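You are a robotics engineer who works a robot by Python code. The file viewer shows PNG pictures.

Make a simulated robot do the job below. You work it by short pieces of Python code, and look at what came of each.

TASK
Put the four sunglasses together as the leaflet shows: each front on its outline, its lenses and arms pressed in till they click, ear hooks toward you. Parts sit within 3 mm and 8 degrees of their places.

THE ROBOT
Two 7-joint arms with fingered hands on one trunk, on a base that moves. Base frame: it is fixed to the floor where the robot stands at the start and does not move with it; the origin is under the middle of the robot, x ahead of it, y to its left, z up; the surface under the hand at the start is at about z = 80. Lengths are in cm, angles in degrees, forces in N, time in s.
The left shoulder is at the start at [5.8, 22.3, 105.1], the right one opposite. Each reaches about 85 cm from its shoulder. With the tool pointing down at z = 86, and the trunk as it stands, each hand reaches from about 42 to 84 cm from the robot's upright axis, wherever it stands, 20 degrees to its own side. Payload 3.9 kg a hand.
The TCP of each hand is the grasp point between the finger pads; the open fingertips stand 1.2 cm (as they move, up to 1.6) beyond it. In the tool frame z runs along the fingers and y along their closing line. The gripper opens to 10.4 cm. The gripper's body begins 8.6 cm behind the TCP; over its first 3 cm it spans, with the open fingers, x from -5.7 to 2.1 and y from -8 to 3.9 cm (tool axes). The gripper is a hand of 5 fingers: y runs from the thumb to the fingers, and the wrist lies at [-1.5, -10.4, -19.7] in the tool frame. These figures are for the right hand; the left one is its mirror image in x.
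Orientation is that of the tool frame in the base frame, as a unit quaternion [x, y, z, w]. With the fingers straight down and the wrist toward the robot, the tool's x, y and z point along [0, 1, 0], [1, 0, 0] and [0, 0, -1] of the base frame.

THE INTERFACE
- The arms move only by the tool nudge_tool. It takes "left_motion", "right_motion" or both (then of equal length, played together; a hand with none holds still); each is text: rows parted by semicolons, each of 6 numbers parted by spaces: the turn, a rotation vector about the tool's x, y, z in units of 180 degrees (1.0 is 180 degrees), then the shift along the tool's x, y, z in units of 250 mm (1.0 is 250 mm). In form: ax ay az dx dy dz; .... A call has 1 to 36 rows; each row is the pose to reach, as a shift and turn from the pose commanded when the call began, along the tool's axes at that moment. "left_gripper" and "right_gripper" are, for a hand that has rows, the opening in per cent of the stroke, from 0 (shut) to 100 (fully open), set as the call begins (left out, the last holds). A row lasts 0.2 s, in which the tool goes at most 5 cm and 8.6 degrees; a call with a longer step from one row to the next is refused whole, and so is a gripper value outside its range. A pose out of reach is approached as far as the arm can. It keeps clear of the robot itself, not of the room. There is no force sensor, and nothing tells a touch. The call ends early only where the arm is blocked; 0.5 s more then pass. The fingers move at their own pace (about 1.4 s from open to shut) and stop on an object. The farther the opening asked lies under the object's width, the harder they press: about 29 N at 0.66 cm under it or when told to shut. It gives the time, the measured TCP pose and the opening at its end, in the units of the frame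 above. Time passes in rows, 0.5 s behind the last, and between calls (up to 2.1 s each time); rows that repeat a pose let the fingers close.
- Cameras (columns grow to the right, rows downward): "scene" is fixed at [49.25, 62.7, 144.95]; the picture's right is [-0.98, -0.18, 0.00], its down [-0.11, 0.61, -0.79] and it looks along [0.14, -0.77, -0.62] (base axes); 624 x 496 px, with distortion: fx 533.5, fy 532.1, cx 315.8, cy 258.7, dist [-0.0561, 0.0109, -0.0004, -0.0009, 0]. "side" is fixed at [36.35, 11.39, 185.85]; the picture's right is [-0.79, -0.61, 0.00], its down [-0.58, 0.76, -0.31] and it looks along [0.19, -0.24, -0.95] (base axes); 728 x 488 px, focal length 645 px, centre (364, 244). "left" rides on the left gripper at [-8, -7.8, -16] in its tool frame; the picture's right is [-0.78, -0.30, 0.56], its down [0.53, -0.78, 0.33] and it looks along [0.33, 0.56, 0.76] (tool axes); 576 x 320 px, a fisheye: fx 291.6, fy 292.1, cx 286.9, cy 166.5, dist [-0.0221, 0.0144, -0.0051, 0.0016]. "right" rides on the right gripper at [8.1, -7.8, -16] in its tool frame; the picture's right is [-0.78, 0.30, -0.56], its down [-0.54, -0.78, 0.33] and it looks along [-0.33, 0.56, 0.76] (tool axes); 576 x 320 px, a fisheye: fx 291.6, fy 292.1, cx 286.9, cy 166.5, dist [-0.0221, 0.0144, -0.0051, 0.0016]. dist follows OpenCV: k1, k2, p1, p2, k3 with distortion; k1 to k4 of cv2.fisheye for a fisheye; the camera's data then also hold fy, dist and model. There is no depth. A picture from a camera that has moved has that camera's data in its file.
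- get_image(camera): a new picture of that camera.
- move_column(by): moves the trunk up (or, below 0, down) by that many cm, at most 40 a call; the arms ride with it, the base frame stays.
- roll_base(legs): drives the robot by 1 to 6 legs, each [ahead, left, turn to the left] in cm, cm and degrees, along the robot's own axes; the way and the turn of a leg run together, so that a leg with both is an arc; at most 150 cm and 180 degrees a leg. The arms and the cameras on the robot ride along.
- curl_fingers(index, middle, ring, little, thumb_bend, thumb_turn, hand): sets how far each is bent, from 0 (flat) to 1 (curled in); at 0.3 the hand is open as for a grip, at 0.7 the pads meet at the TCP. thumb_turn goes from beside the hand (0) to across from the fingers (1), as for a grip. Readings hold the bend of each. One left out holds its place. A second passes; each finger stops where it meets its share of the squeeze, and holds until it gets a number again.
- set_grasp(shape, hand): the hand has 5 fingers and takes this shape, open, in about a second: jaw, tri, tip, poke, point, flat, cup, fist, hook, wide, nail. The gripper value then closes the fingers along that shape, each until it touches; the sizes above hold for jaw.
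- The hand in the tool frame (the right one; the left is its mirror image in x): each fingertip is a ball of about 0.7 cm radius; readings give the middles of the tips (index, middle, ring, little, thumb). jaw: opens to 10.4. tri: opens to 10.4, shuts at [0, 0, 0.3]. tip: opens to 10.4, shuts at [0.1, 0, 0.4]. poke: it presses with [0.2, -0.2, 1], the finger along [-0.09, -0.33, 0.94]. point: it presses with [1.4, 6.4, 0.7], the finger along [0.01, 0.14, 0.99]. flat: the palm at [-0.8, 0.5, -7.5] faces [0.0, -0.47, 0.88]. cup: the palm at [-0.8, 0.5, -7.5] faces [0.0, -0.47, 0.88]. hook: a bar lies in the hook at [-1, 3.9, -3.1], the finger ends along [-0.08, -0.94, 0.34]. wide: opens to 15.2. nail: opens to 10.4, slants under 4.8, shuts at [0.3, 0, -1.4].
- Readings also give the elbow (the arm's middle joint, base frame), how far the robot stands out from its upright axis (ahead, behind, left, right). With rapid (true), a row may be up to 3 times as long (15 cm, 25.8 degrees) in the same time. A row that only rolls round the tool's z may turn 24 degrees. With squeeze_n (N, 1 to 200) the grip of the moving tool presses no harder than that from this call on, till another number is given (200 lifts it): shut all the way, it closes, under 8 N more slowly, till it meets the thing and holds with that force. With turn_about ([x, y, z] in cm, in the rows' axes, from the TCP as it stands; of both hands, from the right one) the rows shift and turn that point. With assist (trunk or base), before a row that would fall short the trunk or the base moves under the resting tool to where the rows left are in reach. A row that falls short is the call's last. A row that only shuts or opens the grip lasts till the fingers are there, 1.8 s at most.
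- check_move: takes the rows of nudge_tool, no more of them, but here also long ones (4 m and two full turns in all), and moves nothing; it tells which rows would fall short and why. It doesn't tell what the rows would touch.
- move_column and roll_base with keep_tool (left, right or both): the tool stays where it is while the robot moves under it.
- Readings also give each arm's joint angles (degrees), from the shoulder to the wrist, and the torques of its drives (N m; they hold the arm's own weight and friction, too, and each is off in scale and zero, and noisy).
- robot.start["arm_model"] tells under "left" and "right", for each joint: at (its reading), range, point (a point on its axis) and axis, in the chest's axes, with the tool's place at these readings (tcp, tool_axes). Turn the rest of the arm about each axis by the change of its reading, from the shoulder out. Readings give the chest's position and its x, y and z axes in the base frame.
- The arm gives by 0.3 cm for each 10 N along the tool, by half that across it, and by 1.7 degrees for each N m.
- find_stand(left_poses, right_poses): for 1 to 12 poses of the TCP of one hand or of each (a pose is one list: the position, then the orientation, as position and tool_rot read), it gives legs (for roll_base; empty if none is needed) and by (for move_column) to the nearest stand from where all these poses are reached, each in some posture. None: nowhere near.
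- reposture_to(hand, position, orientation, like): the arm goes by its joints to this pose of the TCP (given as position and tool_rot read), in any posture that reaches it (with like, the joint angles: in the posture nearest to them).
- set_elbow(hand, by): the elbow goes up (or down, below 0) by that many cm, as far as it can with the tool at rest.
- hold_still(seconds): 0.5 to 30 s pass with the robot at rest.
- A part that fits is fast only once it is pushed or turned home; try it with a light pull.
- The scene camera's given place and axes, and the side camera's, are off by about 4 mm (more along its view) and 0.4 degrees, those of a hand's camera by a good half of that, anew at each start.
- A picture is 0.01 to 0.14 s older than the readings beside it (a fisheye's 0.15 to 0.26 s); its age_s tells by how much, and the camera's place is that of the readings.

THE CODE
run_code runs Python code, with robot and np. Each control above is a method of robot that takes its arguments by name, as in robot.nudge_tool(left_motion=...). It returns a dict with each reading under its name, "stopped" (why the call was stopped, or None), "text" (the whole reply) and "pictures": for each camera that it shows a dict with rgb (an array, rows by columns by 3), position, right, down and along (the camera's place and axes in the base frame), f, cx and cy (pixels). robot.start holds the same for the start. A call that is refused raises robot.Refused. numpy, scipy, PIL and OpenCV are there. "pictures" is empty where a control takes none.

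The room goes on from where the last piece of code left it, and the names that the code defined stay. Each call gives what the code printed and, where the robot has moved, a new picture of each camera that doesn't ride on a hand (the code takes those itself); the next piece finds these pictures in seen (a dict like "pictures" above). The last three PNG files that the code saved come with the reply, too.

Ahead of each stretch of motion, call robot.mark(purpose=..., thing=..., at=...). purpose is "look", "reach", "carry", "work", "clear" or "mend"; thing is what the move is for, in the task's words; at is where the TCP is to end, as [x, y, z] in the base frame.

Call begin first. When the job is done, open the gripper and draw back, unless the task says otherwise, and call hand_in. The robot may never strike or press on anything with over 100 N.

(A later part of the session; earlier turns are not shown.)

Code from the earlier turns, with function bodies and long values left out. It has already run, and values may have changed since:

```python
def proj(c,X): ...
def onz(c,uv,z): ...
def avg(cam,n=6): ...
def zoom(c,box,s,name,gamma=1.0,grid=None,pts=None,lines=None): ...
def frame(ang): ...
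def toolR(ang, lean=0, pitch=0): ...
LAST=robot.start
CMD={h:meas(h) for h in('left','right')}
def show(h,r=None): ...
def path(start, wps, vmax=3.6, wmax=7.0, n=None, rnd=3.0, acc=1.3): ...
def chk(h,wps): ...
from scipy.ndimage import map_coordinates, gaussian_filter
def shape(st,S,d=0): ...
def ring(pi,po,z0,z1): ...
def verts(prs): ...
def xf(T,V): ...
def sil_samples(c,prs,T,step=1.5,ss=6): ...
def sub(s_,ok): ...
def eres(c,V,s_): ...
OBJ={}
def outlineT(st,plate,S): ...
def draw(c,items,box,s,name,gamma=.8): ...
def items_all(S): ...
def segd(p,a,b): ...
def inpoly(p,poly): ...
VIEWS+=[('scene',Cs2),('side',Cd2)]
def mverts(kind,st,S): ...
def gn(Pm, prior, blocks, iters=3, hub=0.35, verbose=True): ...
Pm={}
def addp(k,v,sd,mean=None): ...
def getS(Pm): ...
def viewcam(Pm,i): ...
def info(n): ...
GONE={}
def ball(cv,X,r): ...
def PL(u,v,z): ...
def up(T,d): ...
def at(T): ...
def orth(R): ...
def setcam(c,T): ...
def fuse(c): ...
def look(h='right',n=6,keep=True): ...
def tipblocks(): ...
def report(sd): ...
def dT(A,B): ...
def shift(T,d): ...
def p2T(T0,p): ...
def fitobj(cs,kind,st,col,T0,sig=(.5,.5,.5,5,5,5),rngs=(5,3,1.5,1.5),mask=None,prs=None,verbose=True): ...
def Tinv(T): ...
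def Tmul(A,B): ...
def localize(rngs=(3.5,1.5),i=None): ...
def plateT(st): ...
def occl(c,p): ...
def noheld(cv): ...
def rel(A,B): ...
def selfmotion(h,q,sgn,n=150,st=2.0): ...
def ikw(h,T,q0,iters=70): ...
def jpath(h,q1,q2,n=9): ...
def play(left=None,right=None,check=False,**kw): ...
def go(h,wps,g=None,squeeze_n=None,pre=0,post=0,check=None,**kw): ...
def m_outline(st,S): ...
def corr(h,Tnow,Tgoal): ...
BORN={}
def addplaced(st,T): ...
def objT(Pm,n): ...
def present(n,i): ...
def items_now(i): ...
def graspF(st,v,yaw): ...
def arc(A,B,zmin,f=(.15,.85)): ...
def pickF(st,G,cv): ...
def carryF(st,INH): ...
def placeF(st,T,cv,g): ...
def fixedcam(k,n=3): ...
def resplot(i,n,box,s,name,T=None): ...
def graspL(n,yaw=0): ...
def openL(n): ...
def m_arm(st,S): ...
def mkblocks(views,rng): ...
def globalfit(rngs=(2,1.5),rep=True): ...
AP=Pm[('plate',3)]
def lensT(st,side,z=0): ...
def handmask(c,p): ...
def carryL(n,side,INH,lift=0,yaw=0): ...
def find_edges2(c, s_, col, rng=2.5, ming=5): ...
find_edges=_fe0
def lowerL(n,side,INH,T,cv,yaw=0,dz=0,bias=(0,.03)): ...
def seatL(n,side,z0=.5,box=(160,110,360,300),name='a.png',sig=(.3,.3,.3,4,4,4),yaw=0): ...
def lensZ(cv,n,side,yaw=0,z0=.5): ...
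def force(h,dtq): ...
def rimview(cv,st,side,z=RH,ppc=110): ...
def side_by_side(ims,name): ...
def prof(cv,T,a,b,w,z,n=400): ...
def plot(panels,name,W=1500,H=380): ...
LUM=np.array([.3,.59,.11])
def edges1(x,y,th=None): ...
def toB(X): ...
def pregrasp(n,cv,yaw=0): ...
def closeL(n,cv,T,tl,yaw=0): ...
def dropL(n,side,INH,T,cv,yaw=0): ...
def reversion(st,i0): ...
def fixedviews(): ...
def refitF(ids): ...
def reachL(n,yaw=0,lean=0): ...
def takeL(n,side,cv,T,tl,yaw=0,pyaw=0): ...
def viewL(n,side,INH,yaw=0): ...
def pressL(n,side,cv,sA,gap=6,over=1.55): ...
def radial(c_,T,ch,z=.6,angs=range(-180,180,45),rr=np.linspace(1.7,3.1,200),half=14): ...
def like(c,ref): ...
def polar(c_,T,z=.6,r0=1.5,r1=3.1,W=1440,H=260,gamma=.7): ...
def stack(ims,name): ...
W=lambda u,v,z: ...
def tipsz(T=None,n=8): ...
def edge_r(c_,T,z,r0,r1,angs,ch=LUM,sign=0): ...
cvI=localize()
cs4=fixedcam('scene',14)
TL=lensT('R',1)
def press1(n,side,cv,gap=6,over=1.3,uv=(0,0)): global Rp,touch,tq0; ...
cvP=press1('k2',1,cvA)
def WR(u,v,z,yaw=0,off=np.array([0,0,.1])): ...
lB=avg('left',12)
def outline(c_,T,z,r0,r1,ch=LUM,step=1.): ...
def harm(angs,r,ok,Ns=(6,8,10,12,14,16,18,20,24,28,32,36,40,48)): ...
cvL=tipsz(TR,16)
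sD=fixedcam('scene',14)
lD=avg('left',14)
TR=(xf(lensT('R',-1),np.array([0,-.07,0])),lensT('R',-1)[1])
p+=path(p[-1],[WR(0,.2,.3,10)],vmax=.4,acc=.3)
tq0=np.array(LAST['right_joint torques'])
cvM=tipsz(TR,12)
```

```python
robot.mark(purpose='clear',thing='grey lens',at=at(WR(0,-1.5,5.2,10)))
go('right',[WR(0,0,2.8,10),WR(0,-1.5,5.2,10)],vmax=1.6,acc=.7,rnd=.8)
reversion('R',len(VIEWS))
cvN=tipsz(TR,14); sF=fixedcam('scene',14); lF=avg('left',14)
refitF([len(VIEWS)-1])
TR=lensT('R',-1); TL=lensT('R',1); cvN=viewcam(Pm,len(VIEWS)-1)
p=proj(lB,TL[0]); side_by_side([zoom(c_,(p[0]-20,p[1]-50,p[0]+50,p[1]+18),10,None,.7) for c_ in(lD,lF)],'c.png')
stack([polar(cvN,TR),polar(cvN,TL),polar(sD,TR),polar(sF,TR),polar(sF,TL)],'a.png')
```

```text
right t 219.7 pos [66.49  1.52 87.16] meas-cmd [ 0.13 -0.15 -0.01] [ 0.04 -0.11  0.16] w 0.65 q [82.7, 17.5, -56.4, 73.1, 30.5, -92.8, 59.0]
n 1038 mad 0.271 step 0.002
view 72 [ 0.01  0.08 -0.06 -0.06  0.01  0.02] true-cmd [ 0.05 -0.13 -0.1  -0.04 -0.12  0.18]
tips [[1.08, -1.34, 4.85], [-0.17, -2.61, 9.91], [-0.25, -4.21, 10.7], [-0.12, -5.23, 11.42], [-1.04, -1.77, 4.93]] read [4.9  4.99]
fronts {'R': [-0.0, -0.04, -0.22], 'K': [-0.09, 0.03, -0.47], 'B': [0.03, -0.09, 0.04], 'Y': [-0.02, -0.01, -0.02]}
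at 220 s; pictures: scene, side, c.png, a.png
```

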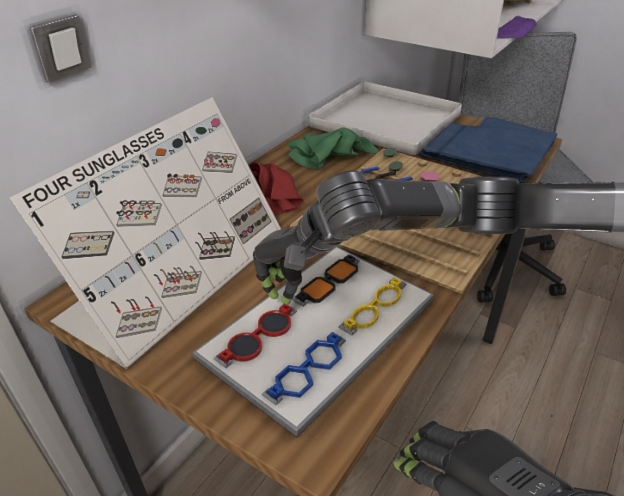

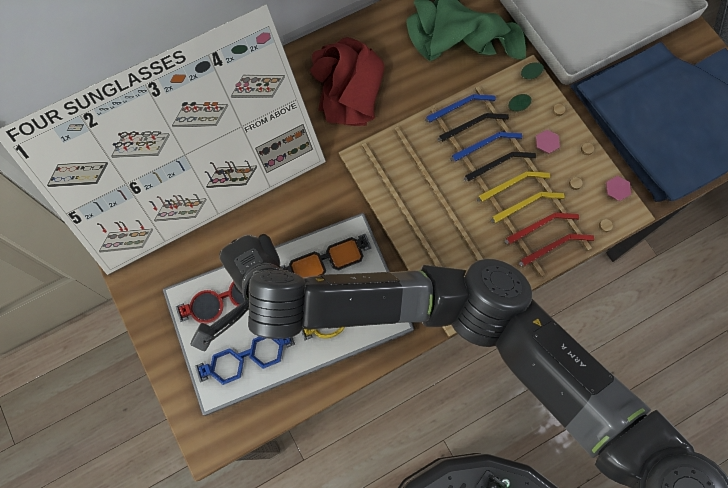

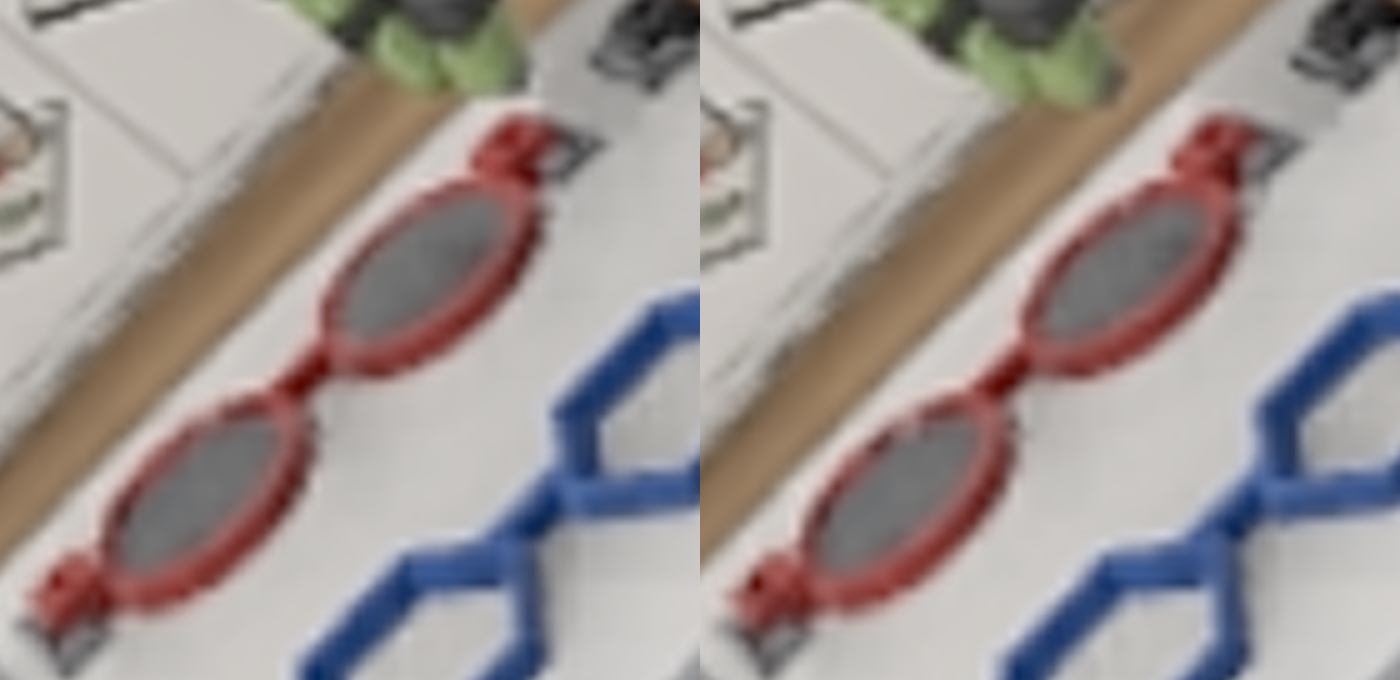

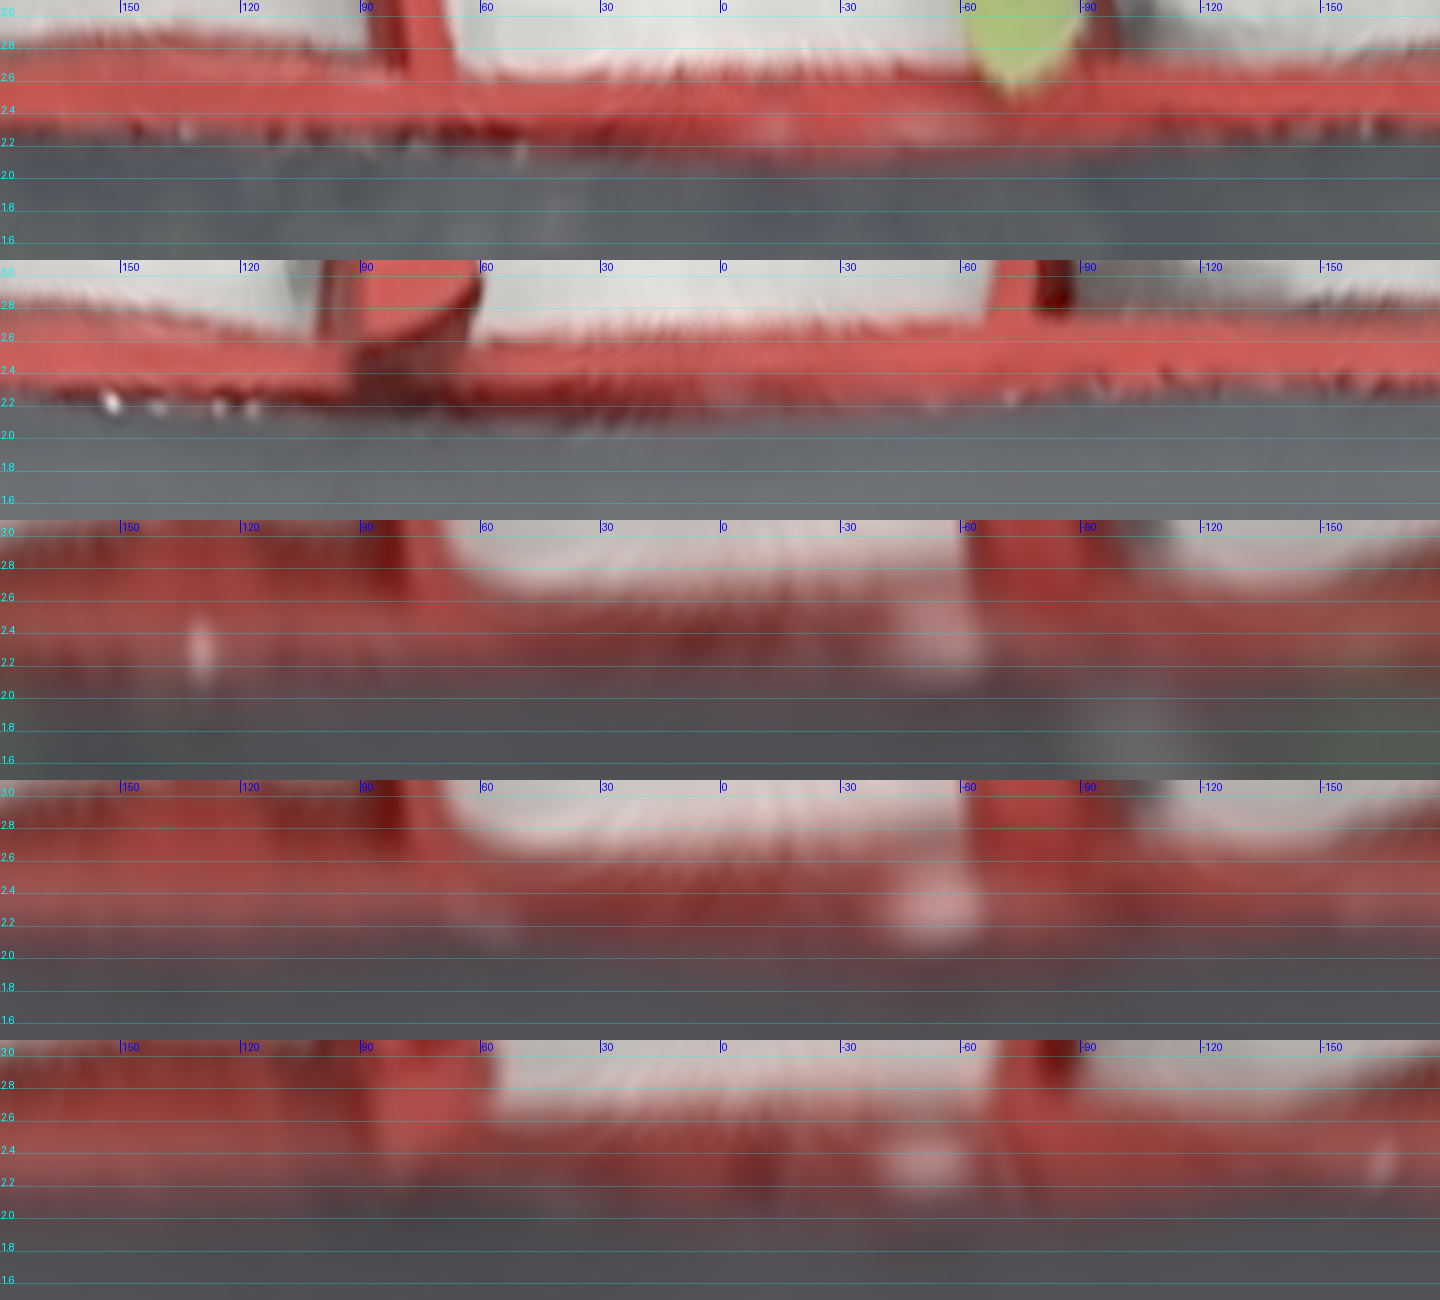

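```python
cv,T,tl=reachL('g1',0,0)
```

```text
right t 225.2 pos [ 50.8  -54.29  84.23] meas-cmd [0.14 0.06 0.04] [-0.07  0.07 -0.13] w 4.05 q [61.8, 72.4, -34.8, 56.8, 69.8, -61.6, 0.9]
n 1209 mad 0.153 step 0.0
view 73 [-0.09 -0.02  0.02 -0.06 -0.1   0.1 ] true-cmd [ 0.04 -0.02  0.02 -0.18 -0.04 -0.03]
fronts {'R': [0.02, -0.03, -0.23], 'K': [-0.06, -0.04, -0.13], 'B': [0.04, -0.06, -0.02], 'Y': [0.06, -0.04, 0.08]}
right t 226.5 pos [ 50.75 -54.13  82.13] meas-cmd [0.13 0.21 0.06] [-0.24  0.03 -0.16] w 4.06 q [58.5, 72.4, -34.8, 57.1, 70.8, -58.6, 1.5]
n 1222 mad 0.188 step 0.002
view 76 [-0.07 -0.12  0.12 -0.04 -0.1   0.01] true-cmd [ 0.04  0.05  0.17 -0.3  -0.13 -0.13]
fit [ 0.01 -0.   -0.    0.01  0.01 -0.8 ] sd [0.01 0.01 0.01 0.1  0.1  0.4 ] n 146 mad 0.11
tips from lens [[2.84, 0.06, -0.12], [-2.82, 0.11, -0.1]]
at 227 s; pictures: scene, side, a.png
```

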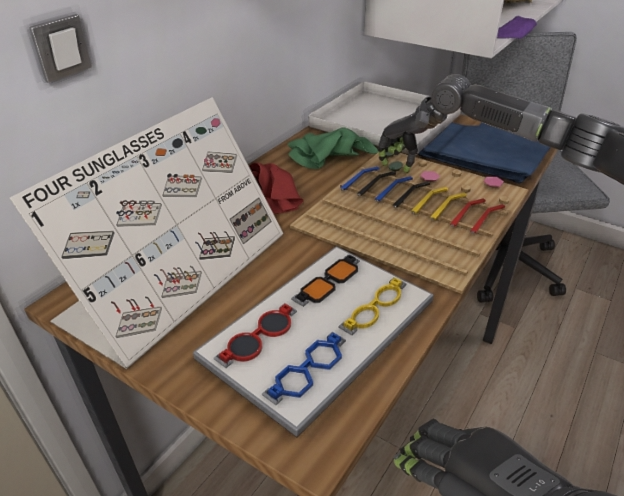

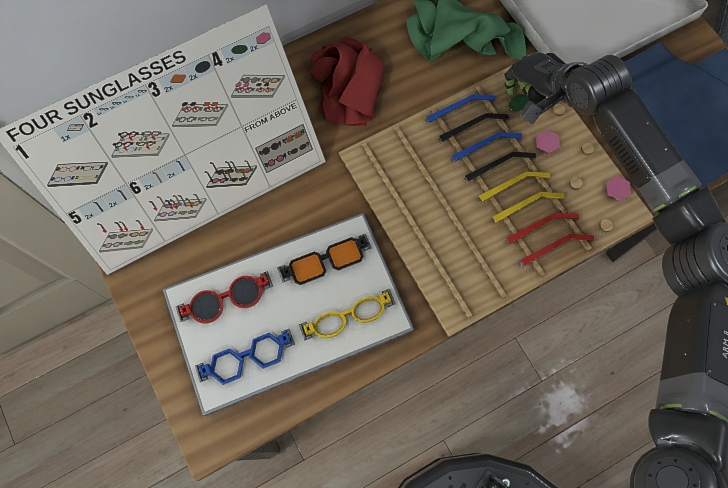

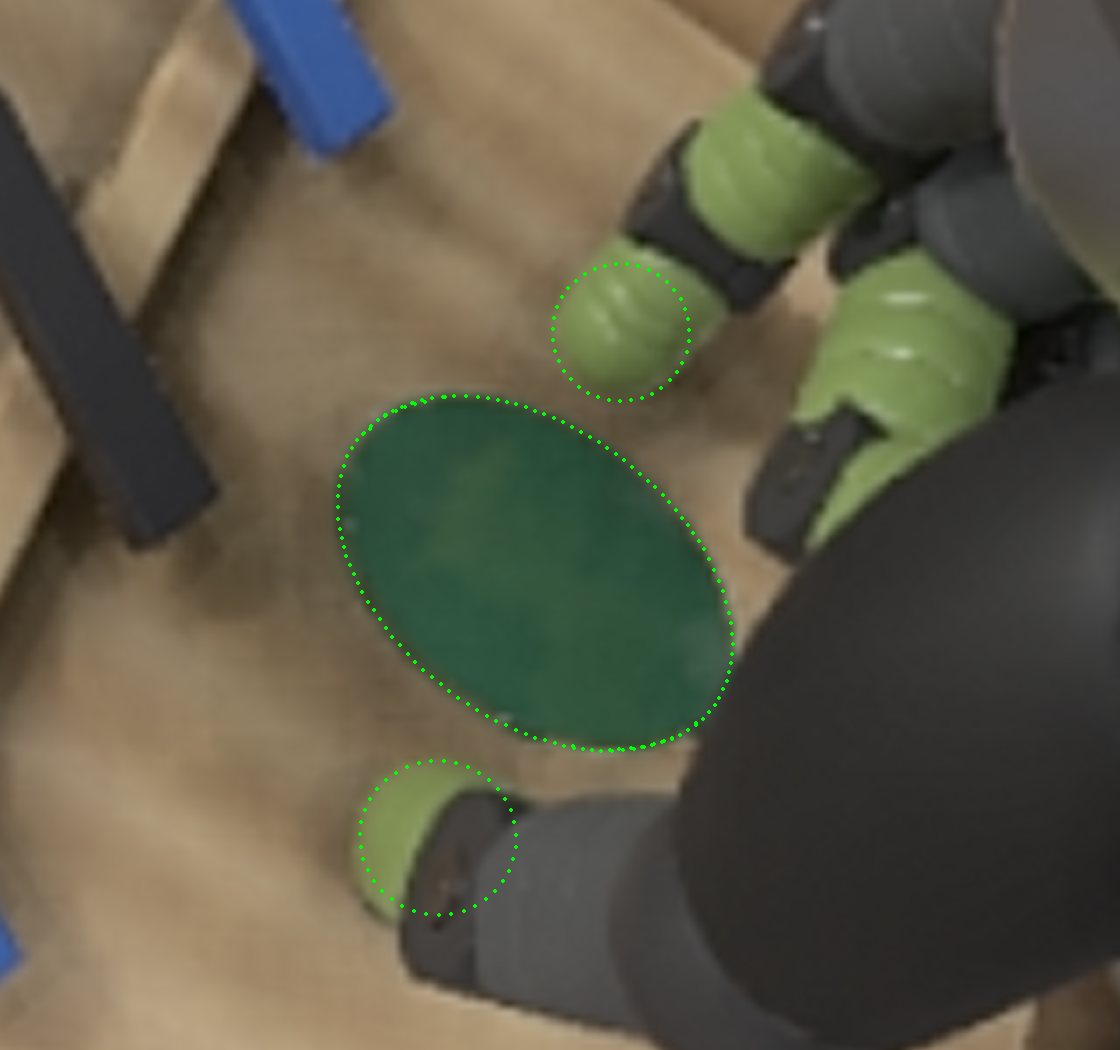

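```python
for sd_ in(1,-1):
  for ln in(0,12,-12):
    G=(lensT('Y',sd_,1.6)[0],toolR(AP,ln,.8)); print(sd_,ln,chk('right',[up(CMD['right'],4),up(G,3),G]).split('\n')[0][:200])
```

```text
1 0 every row is in reach
1 12 every row is in reach
1 -12 every row is in reach
-1 0 every row is in reach
-1 12 every row is in reach
-1 -12 every row is in reach
at 227 s; pictures: scene, side
```

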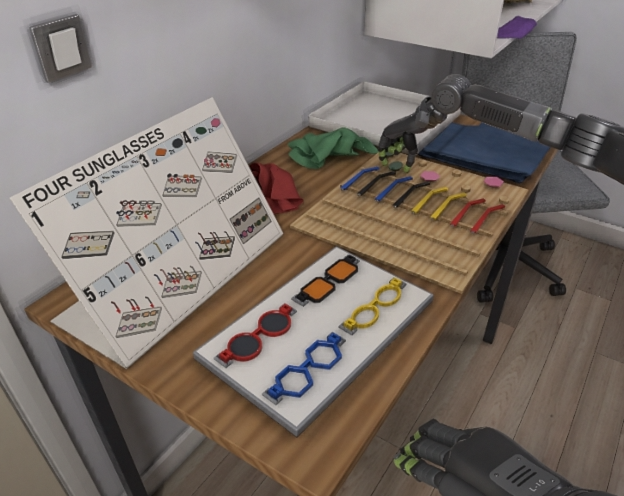

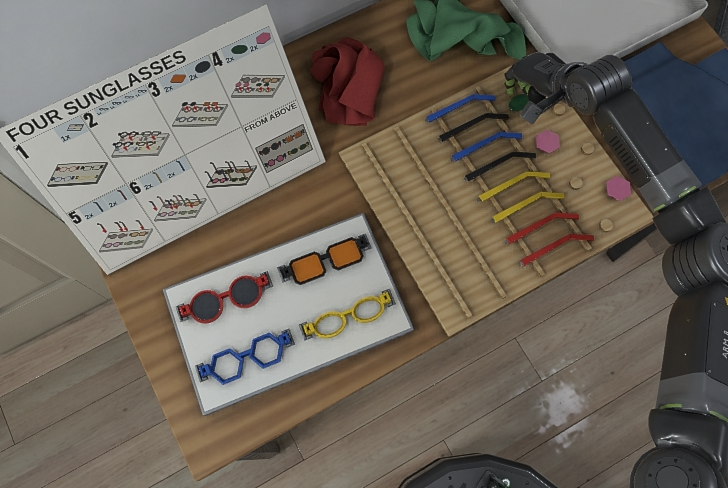

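```python
INH,T,cv=takeL('g1',-1,cv,T,tl,0,0)
import shutil; shutil.copy('a.png','b.png')
INH,T,cv=lowerL('g1',-1,INH,T,cv,0,bias=(0,0))
```

```text
right t 227.8 pos [ 50.7 -54.3  82.1] meas-cmd [0.08 0.14 0.  ] [-0.15  0.09 -0.22] w 2.9 q [58.5, 72.4, -34.7, 56.9, 70.9, -58.7, 1.2]
[[0.05, 2.19, 0.4], [-0.69, -0.41, -5.06], [-2.5, -0.65, -5.93], [-3.58, -0.79, -6.46], [-0.04, -1.93, 0.22]]
right t 232.9 pos [49.41 -6.98 84.95] meas-cmd [0.03 0.04 0.03] [-0.02  0.17  0.12] w 2.75 q [74.2, 43.7, -59.9, 118.4, 38.9, -109.9, 84.7]
n 1093 mad 0.267 step 0.004
view 77 [-0.09  0.14 -0.01 -0.01 -0.07 -0.01] true-cmd [-0.08  0.18 -0.02 -0.03  0.02  0.14]
fit [ 0.28 -0.01  0.    0.36 -0.07  0.35] sd [0.02 0.02 0.03 0.44 0.37 0.61] n 95 mad 0.14
lens in rim frame [ 0.12  0.11  2.73  0.32 -0.07  0.49] tips in lens frame [[1.89, 0.03, -0.07], [-2.14, 0.1, -0.02]]
right t 234.2 pos [49.28 -7.   83.49] meas-cmd [ 0.05  0.05 -0.03] [ 0.22 -0.06  0.2 ] w 2.76 q [72.5, 43.9, -60.6, 118.4, 37.3, -108.9, 85.7]
n 1123 mad 0.248 step 0.003
view 78 [-0.1   0.09  0.14 -0.01 -0.05 -0.05] true-cmd [-0.1   0.1   0.09  0.14 -0.2   0.12]
fit [ 0.02 -0.01 -0.01  0.61 -0.04  0.14] sd [0.02 0.02 0.03 0.43 0.37 0.59] n 92 mad 0.15
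lens in rim frame [ 0.05 -0.1   1.43  0.87 -0.14  0.12] tips in lens frame [[1.87, 0.04, -0.06], [-2.16, 0.12, -0.01]]
at 234 s; pictures: scene, side, b.png, a.png
```

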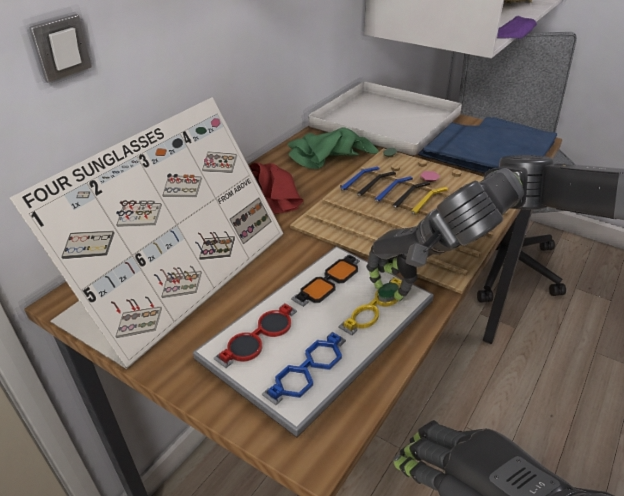

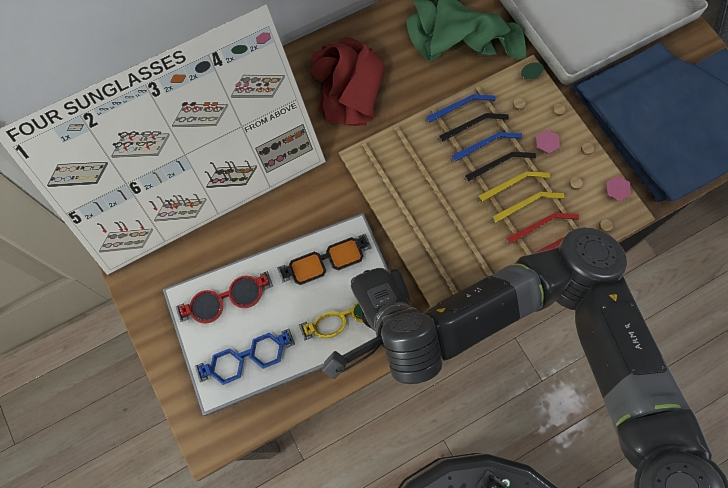

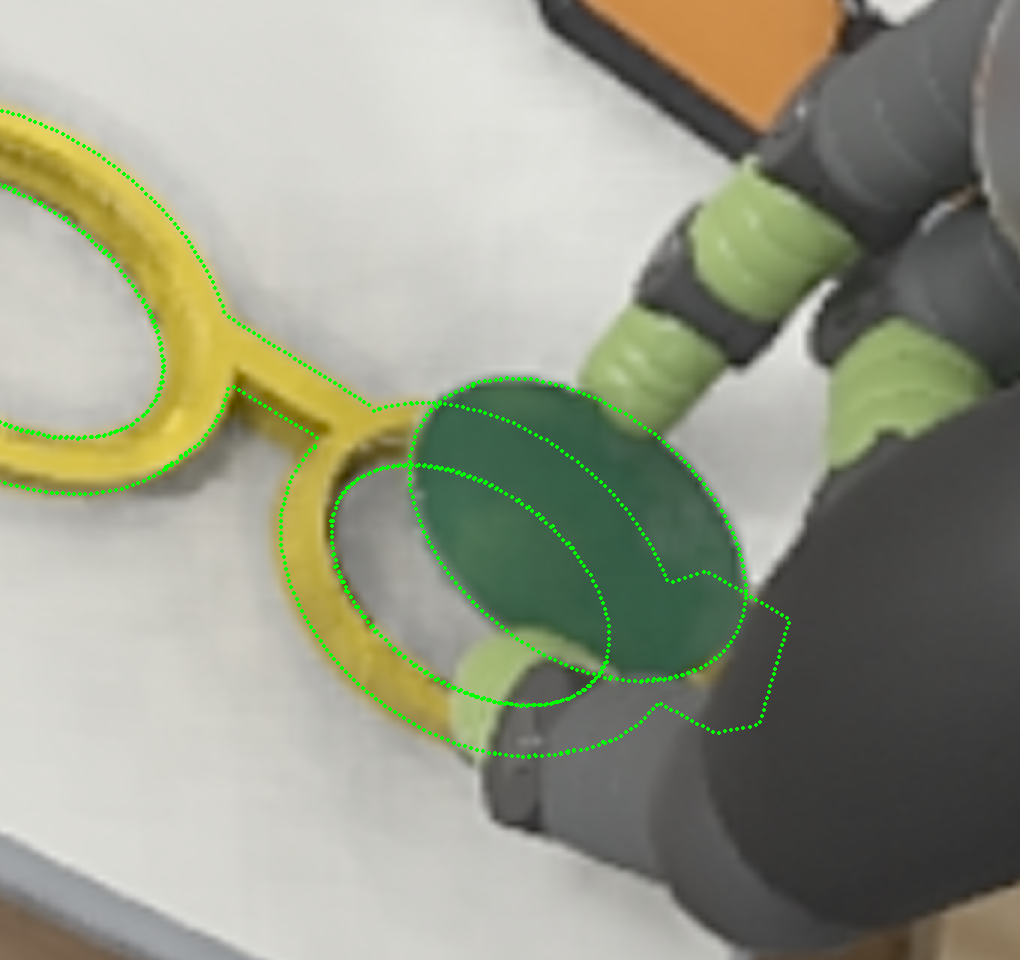

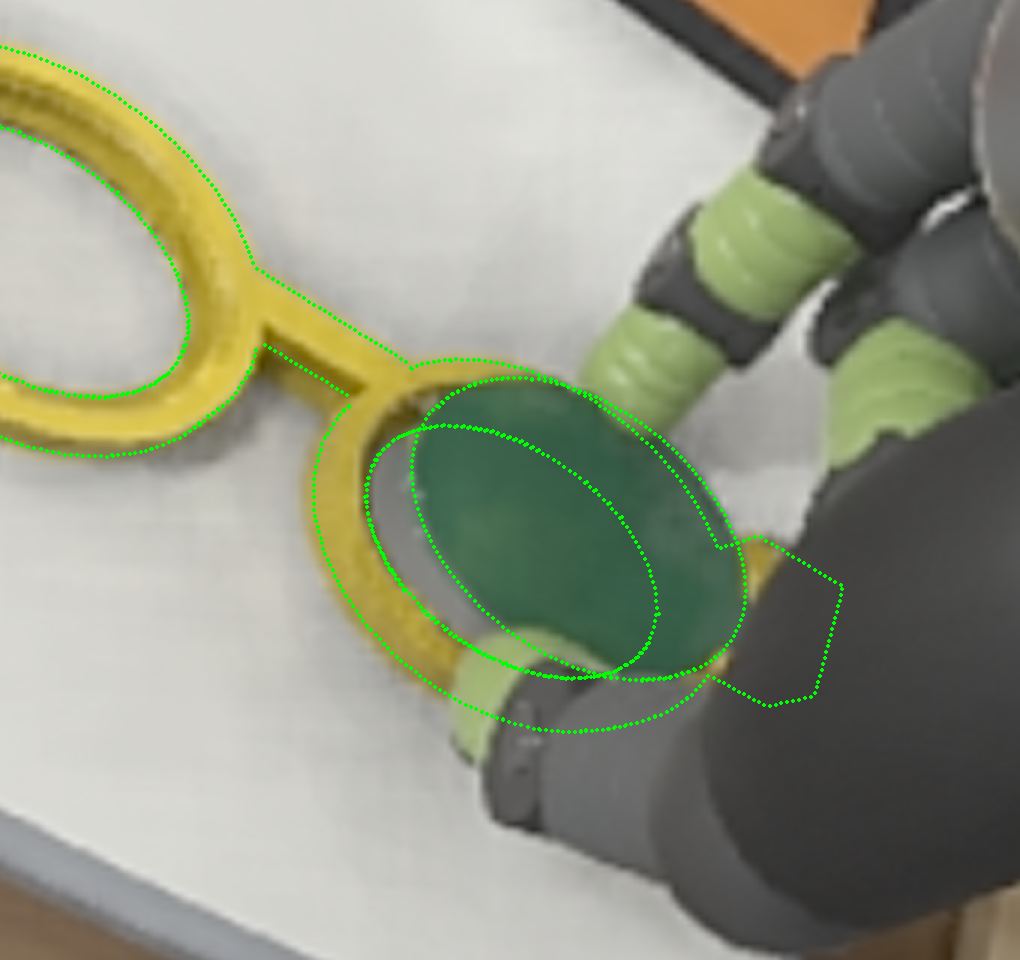

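```python
print({k:round(v,2) for k,v in Pm.items() if isinstance(k,tuple) and k[0]=='bias'})
print(BORN,GONE)
TY=objT(Pm,'FY')
for i,(k,c_) in enumerate(VIEWS):
    if k=='right' and i>=BORN['FY']-3:
        cv_=viewcam(Pm,i); print(i,np.round((cv_['pose'][0]-TY[0])@TY[1],1),end='; ')
```

```text
{('bias', 'scene', 'R'): np.float64(0.15), ('bias', 'scene', 'Y'): np.float64(0.36), ('bias', 'scene', 'B'): np.float64(0.25), ('bias', 'scene', 'K'): np.float64(0.07), ('bias', 'scene', 'pink'): np.float64(0.07), ('bias', 'scene', 'green'): np.float64(0.12), ('bias', 'scene', 'orange'): np.float64(0.24), ('bias', 'scene', 'grey'): np.float64(0.1), ('bias', 'side', 'R'): np.float64(0.06), ('bias', 'side', 'Y'): np.float64(0.17), ('bias', 'side', 'B'): np.float64(0.08), ('bias', 'side', 'K'): np.float64(-0.03), ('bias', 'side', 'pink'): np.float64(0.1), ('bias', 'side', 'green'): np.float64(-0.02), ('bias', 'side', 'orange'): np.float64(-0.05), ('bias', 'side', 'grey'): np.float64(0.05), ('bias', 'left', 'R'): np.float64(0.26), ('bias', 'left', 'Y'): np.float64(0.39), ('bias', 'left', 'B'): np.float64(0.26), ('bias', 'left', 'K'): np.float64(0.1), ('bias', 'left', 'pink'): np.float64(0.0), ('bias', 'left', 'green'): np.float64(0.0), ('bias', 'left', 'orange'): np.float64(0.0), ('bias', 'left', 'grey'): np.float64(0.0), ('bias', 'right', 'R'): np.float64(0.17), ('bias', 'right', 'Y'): np.float64(0.01), ('bias', 'right', 'B'): np.float64(0.14), ('bias', 'right', 'K'): np.float64(0.17), ('bias', 'right', 'pink'): np.float64(0.08), ('bias', 'right', 'green'): np.float64(0.14), ('bias', 'right', 'orange'): np.float64(-0.03), ('bias', 'right', 'grey'): np.float64(0.03)}
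{'FR': 72, 'FK': 43, 'FB': 23, 'FY': 27, 'FK_1': 20, 'FR_1': 17, 'FR_2': 52} {'fR': 13, 'OR': 17, 'fK': 19, 'OK': 20, 'fB': 22, 'OB': 23, 'fY': 26, 'OY': 27, 'o1': 30, 'o2': 40, 'FK_1': 43, 'k1': 48, 'FR_1': 52, 'k2': 63, 'FR_2': 72, 'g1': 77}
24 [  7.  -23.5   3.3]; 26 [-0.1 -3.3  2.8]; 27 [ 0.  -3.1  4.9]; 28 [  7.2 -46.    2.1]; 29 [  7.4 -45.8   0.5]; 30 [  7.3 -45.7   3.4]; 31 [10.5 -3.4  2.9]; 32 [10.6 -3.4  1.6]; 33 [10.5 -3.3  1.6]; 34 [10.5 -3.3  1.2]; 35 [10.6 -3.4  1.5]; 36 [10.5 -3.3  4.2]; 37 [10.5 -3.3  4.3]; 38 [ 21.1 -49.7   2.3]; 39 [ 21.3 -49.5   0.5]; 40 [10.5  3.3  3.1]; 41 [10.4  3.2  1.6]; 42 [10.3  3.3  1.6]; 43 [10.4  3.4  5. ]; 44 [ -1.8 -46.8   2.3]; 47 [ -1.6 -46.9   0.4]; 48 [10.4 14.3  3. ]; 49 [10.5 14.1  1.8]; 50 [10.5 14.2  1.6]; 51 [10.4 14.4  1.6]; 52 [10.4 14.2  5.1]; 54 [10.4 14.1  1.7]; 55 [10.3 14.3  5. ]; 56 [10.4 14.   1.5]; 57 [10.4 14.   1.5]; 58 [10.8 12.7  5.3]; 59 [ 12.3 -51.    2.2]; 62 [ 12.5 -50.7   0.2]; 63 [10.6 21.1  2.9]; 64 [10.4 20.9  1.6]; 65 [10.5 21.1  1.6]; 66 [10.6 21.2  1.6]; 67 [10.3 20.9  1.5]; 68 [10.7 16.8  2.6]; 69 [10.6 16.4  1.7]; 70 [10.3 10.8  3.6]; 71 [10.3 14.3  1.5]; 72 [10.4 12.6  5.2]; 73 [ 25.2 -43.6   2.3]; 76 [ 25.1 -43.5   0.4]; 77 [-0.1 -3.3  3. ]; 78 [-0.2 -3.5  1.7];
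at 234 s; pictures: none, as the robot has not moved
```

```python
def m_rim(st,S): return ring(shape(st,S,S['fi']),shape(st,S,S['fo']),0,S['fh'])+ring(shape(st,S,S['li']),shape(st,S,S['fi']+.02),0,S['lh'])
def fitrim(cv,st,side,T0=None,free=(),inner=True):
    S=getS(Pm); T0=T0 or lensT(st,side); Q={0:0.,1:0.,'b':Pm[('bias',cv['name'],st)]}; pr={0:(0,.3),1:(0,.3),'b':(Q['b'],.3)}
    for k in free: Q[k]=S[k]; pr[k]=(S[k],.2)
    SS=lambda Q:{**S,**{k:Q[k] for k in free}}
    for rng in(3,1.8,1.5):
        T=(xf(T0,np.array([Q[0],Q[1],0])),T0[1]); prs=m_rim(st,SS(Q)); s_=sil_samples(cv,prs,T,step=1.0)
        if s_ is None: return None
        s_=sub(s_,~occl(cv,s_['p']))
        if len(s_['p'])<20: return None
        L=(onz(cv,s_['p'],T[0][2]+.3)-T[0])@T[1]
        bad=(abs(L[:,1])>1.7)&(L[:,0]>-.75)&(L[:,0]<1.9)&(np.hypot(L[:,0]/(S['Yu'] if st=='Y' else 2.1),L[:,1]/2.3)>1.0)
        s_=sub(s_,~bad)
        if len(s_['p'])<20: return None
        s_=find_edges(cv,s_,st,rng)
        if len(s_['p'])<20: return None
        f=lambda Q: eres(cv,xf((xf(T0,np.array([Q[0],Q[1],0])),T0[1]),verts(m_rim(st,SS(Q)))),s_)-Q['b']
        sd=gn(Q,pr,[(list(pr),f,1/.5)],iters=3,hub=.7,verbose=False)
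    return {k:round(float(v),3) for k,v in Q.items()},len(s_['p']),round(float(np.median(abs(f(Q)))),2),round(sd[1],3)
for i in[27,31,36,37,40,43,70,72,77,78]:
    cv_=viewcam(Pm,i)
    for sd_ in(1,-1):
        try: r=fitrim(cv_,'Y',sd_)
        except Exception as e: r=repr(e)
        if r: print(i,sd_,r)
```

```text
27 1 ({0: 0.019, 1: 0.028, 'b': 0.333}, 355, 0.28, np.float64(0.005))
27 -1 ({0: 0.019, 1: 0.041, 'b': 0.274}, 313, 0.19, np.float64(0.005))
31 1 ({0: 0.025, 1: 0.056, 'b': 0.037}, 247, 0.13, np.float64(0.004))
36 1 ({0: 0.024, 1: 0.019, 'b': 0.046}, 231, 0.14, np.float64(0.005))
37 1 ({0: 0.024, 1: 0.019, 'b': 0.025}, 238, 0.15, np.float64(0.005))
77 1 ({0: 0.011, 1: 0.02, 'b': 0.226}, 408, 0.32, np.float64(0.004))
77 -1 ({0: -0.01, 1: 0.06, 'b': 0.821}, 111, 0.16, np.float64(0.008))
78 1 ({0: 0.012, 1: 0.039, 'b': 0.243}, 399, 0.29, np.float64(0.004))
78 -1 ({0: -0.028, 1: 0.052, 'b': 0.961}, 115, 0.15, np.float64(0.008))
at 234 s; pictures: none, as the robot has not moved
```

```python
def centre(n,side,T,cv,yaw=0,d=(0,0),dz=0):
    st=OBJ[n]['st']; r=rel(T,lensT(st,side))
    play(right=[shift(CMD['right'],frame(AP)@np.array([d[0]-r[0],d[1]-r[1],dz]))]); show('right')
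    return viewL(n,side,INH,yaw)
INH,T,cv=centre('g1',-1,T,cv,d=(0,.04),dz=-.08)
print(fitrim(cv,'Y',1),fitrim(cv,'Y',-1))
```

```text
right t 234.6 pos [49.28 -6.92 83.48] meas-cmd [ 0.03 -0.01  0.04] [ 0.28 -0.16  0.1 ] w 2.81 q [72.5, 43.7, -60.7, 118.2, 37.1, -109.0, 85.7]
n 1109 mad 0.242 step 0.003
view 79 [-0.05 -0.13  0.03 -0.08 -0.05 -0.06] true-cmd [-0.07 -0.09  0.03  0.14 -0.22  0.08]
fit [ 0.   -0.01 -0.    0.36 -0.07 -0.01] sd [0.02 0.02 0.03 0.42 0.37 0.58] n 91 mad 0.11
lens in rim frame [ 0.12 -0.12  1.28  1.24 -0.23  0.06] tips in lens frame [[1.86, 0.05, -0.06], [-2.17, 0.03, -0.07]]
({0: 0.007, 1: 0.025, 'b': 0.286}, 403, 0.34, np.float64(0.004)) ({0: -0.026, 1: 0.058, 'b': 0.987}, 108, 0.14, np.float64(0.008))
at 235 s; pictures: scene, side, a.png
```

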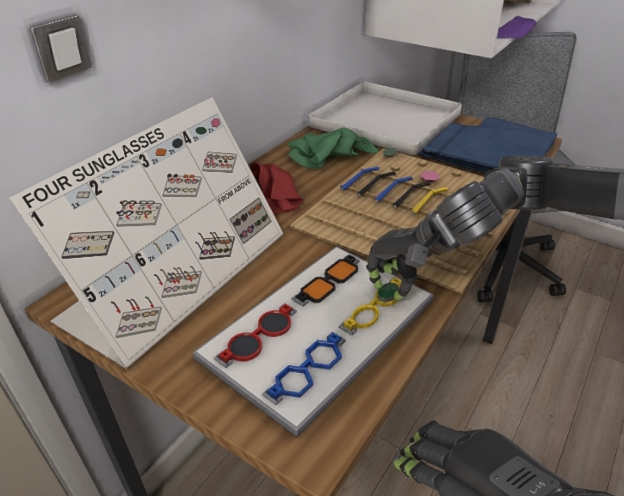

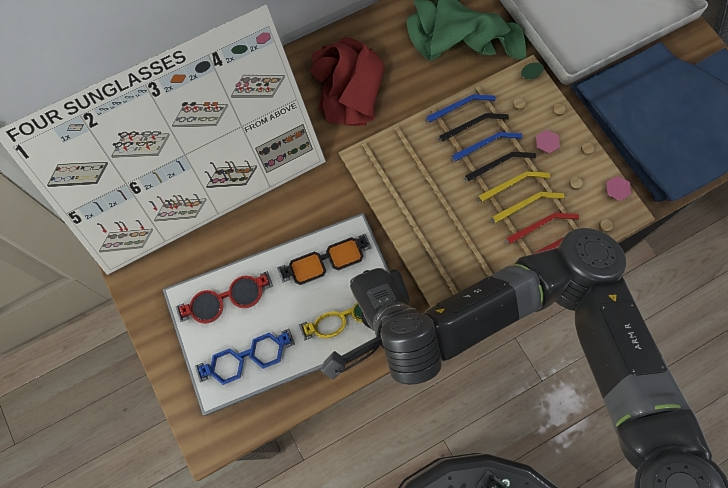

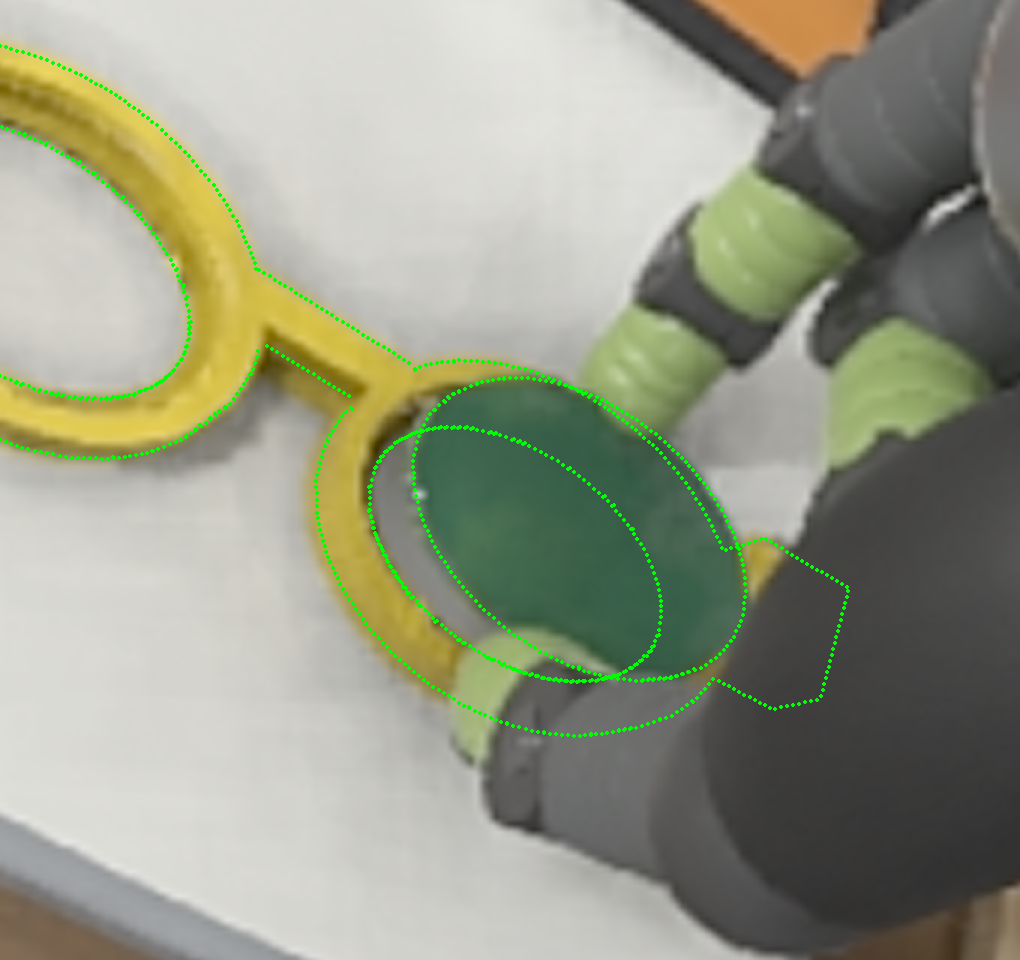

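```python
play(right=[shift(CMD['right'],frame(AP)@np.array([-.08,.11,.15]))]); show('right')
INH,T,cv=viewL('g1',-1,INH,0)
print(fitrim(cv,'Y',1),fitrim(cv,'Y',-1))
```

```text
right t 235.2 pos [49.27 -6.65 83.48] meas-cmd [ 0.03  0.12 -0.11] [0.16 0.04 0.1 ] w 2.82 q [72.6, 43.4, -60.8, 118.3, 37.1, -109.3, 85.9]
n 1123 mad 0.251 step 0.002
view 80 [-0.05 -0.19  0.05 -0.05 -0.09 -0.1 ] true-cmd [-0.05 -0.09 -0.1   0.09 -0.11 -0.  ]
fit [ 0.   -0.02  0.    0.19 -0.07  1.39] sd [0.02 0.02 0.04 0.42 0.38 0.74] n 88 mad 0.16
lens in rim frame [ 0.07 -0.02  1.31  1.33 -0.25  1.37] tips in lens frame [[1.86, 0.02, -0.06], [-2.09, 0.24, 0.06]]
({0: 0.011, 1: 0.023, 'b': 0.263}, 417, 0.33, np.float64(0.004)) ({0: -0.029, 1: 0.031, 'b': 1.004}, 96, 0.12, np.float64(0.01))
at 235 s; pictures: scene, side, a.png
```

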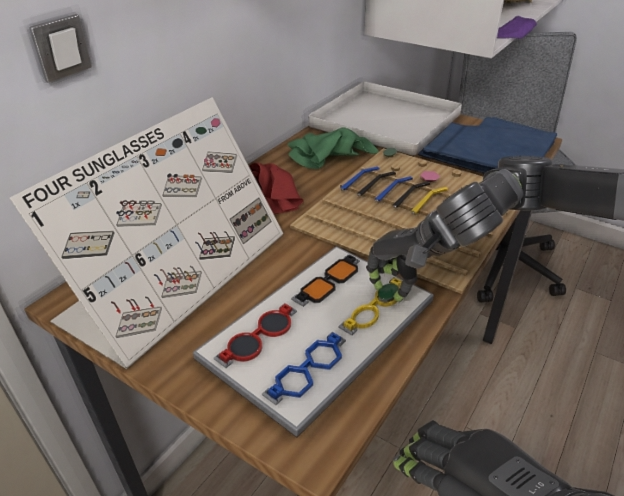

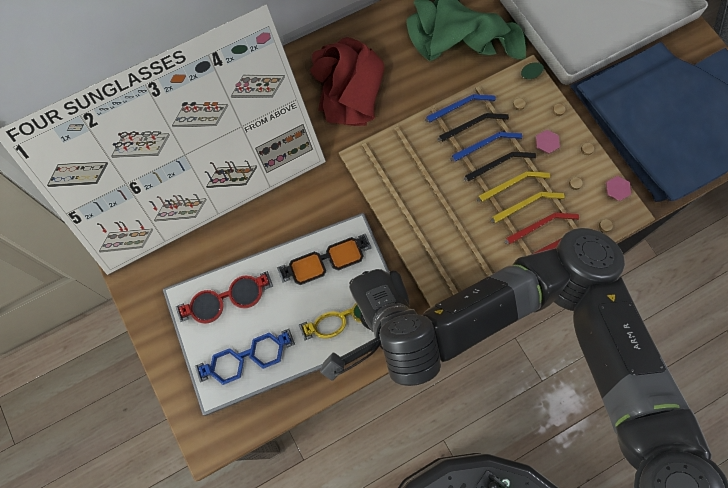

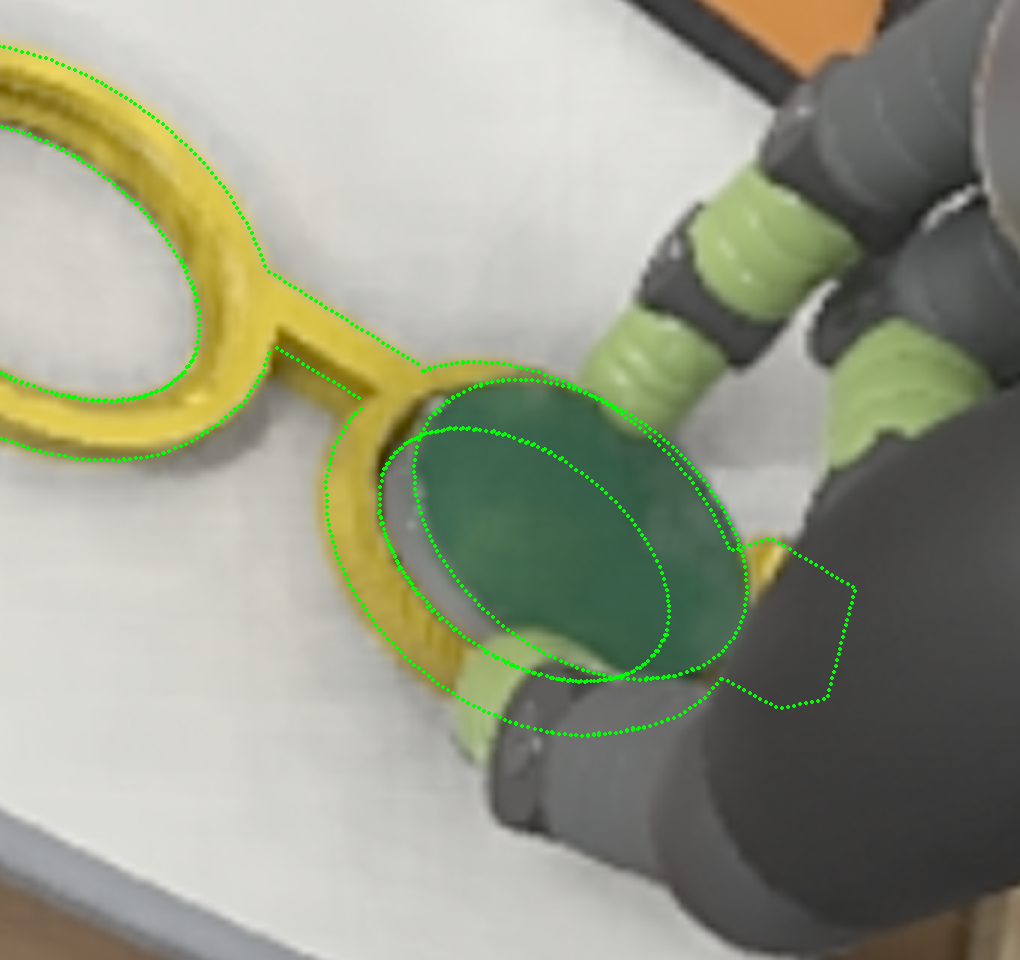

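```python
play(right=[shift(CMD['right'],frame(AP)@np.array([-.05,0,.13]))]); show('right')
INH,T,cv=viewL('g1',-1,INH,0)
print(fitrim(cv,'Y',1),fitrim(cv,'Y',-1))
```

```text
right t 235.6 pos [49.08 -6.64 83.58] meas-cmd [-0.12  0.11 -0.14] [ 0.22 -0.06  0.2 ] w 2.82 q [72.6, 43.4, -60.7, 118.6, 37.3, -109.5, 85.9]
n 1108 mad 0.207 step 0.004
view 81 [ 0.13 -0.03 -0.03 -0.02  0.   -0.06] true-cmd [-0.01  0.02 -0.21  0.13 -0.06  0.08]
fit [-0.01  0.02  0.01 -0.08 -0.07 -1.65] sd [0.02 0.02 0.03 0.43 0.37 0.67] n 91 mad 0.2
lens in rim frame [-0.02  0.11  1.33  1.26 -0.24 -0.19] tips in lens frame [[1.87, 0.06, -0.07], [-2.08, 0.17, 0.06]]
({0: -0.007, 1: 0.031, 'b': 0.263}, 409, 0.33, np.float64(0.004)) ({0: -0.047, 1: 0.011, 'b': 0.717}, 84, 0.13, np.float64(0.014))
at 236 s; pictures: scene, side, a.png
```

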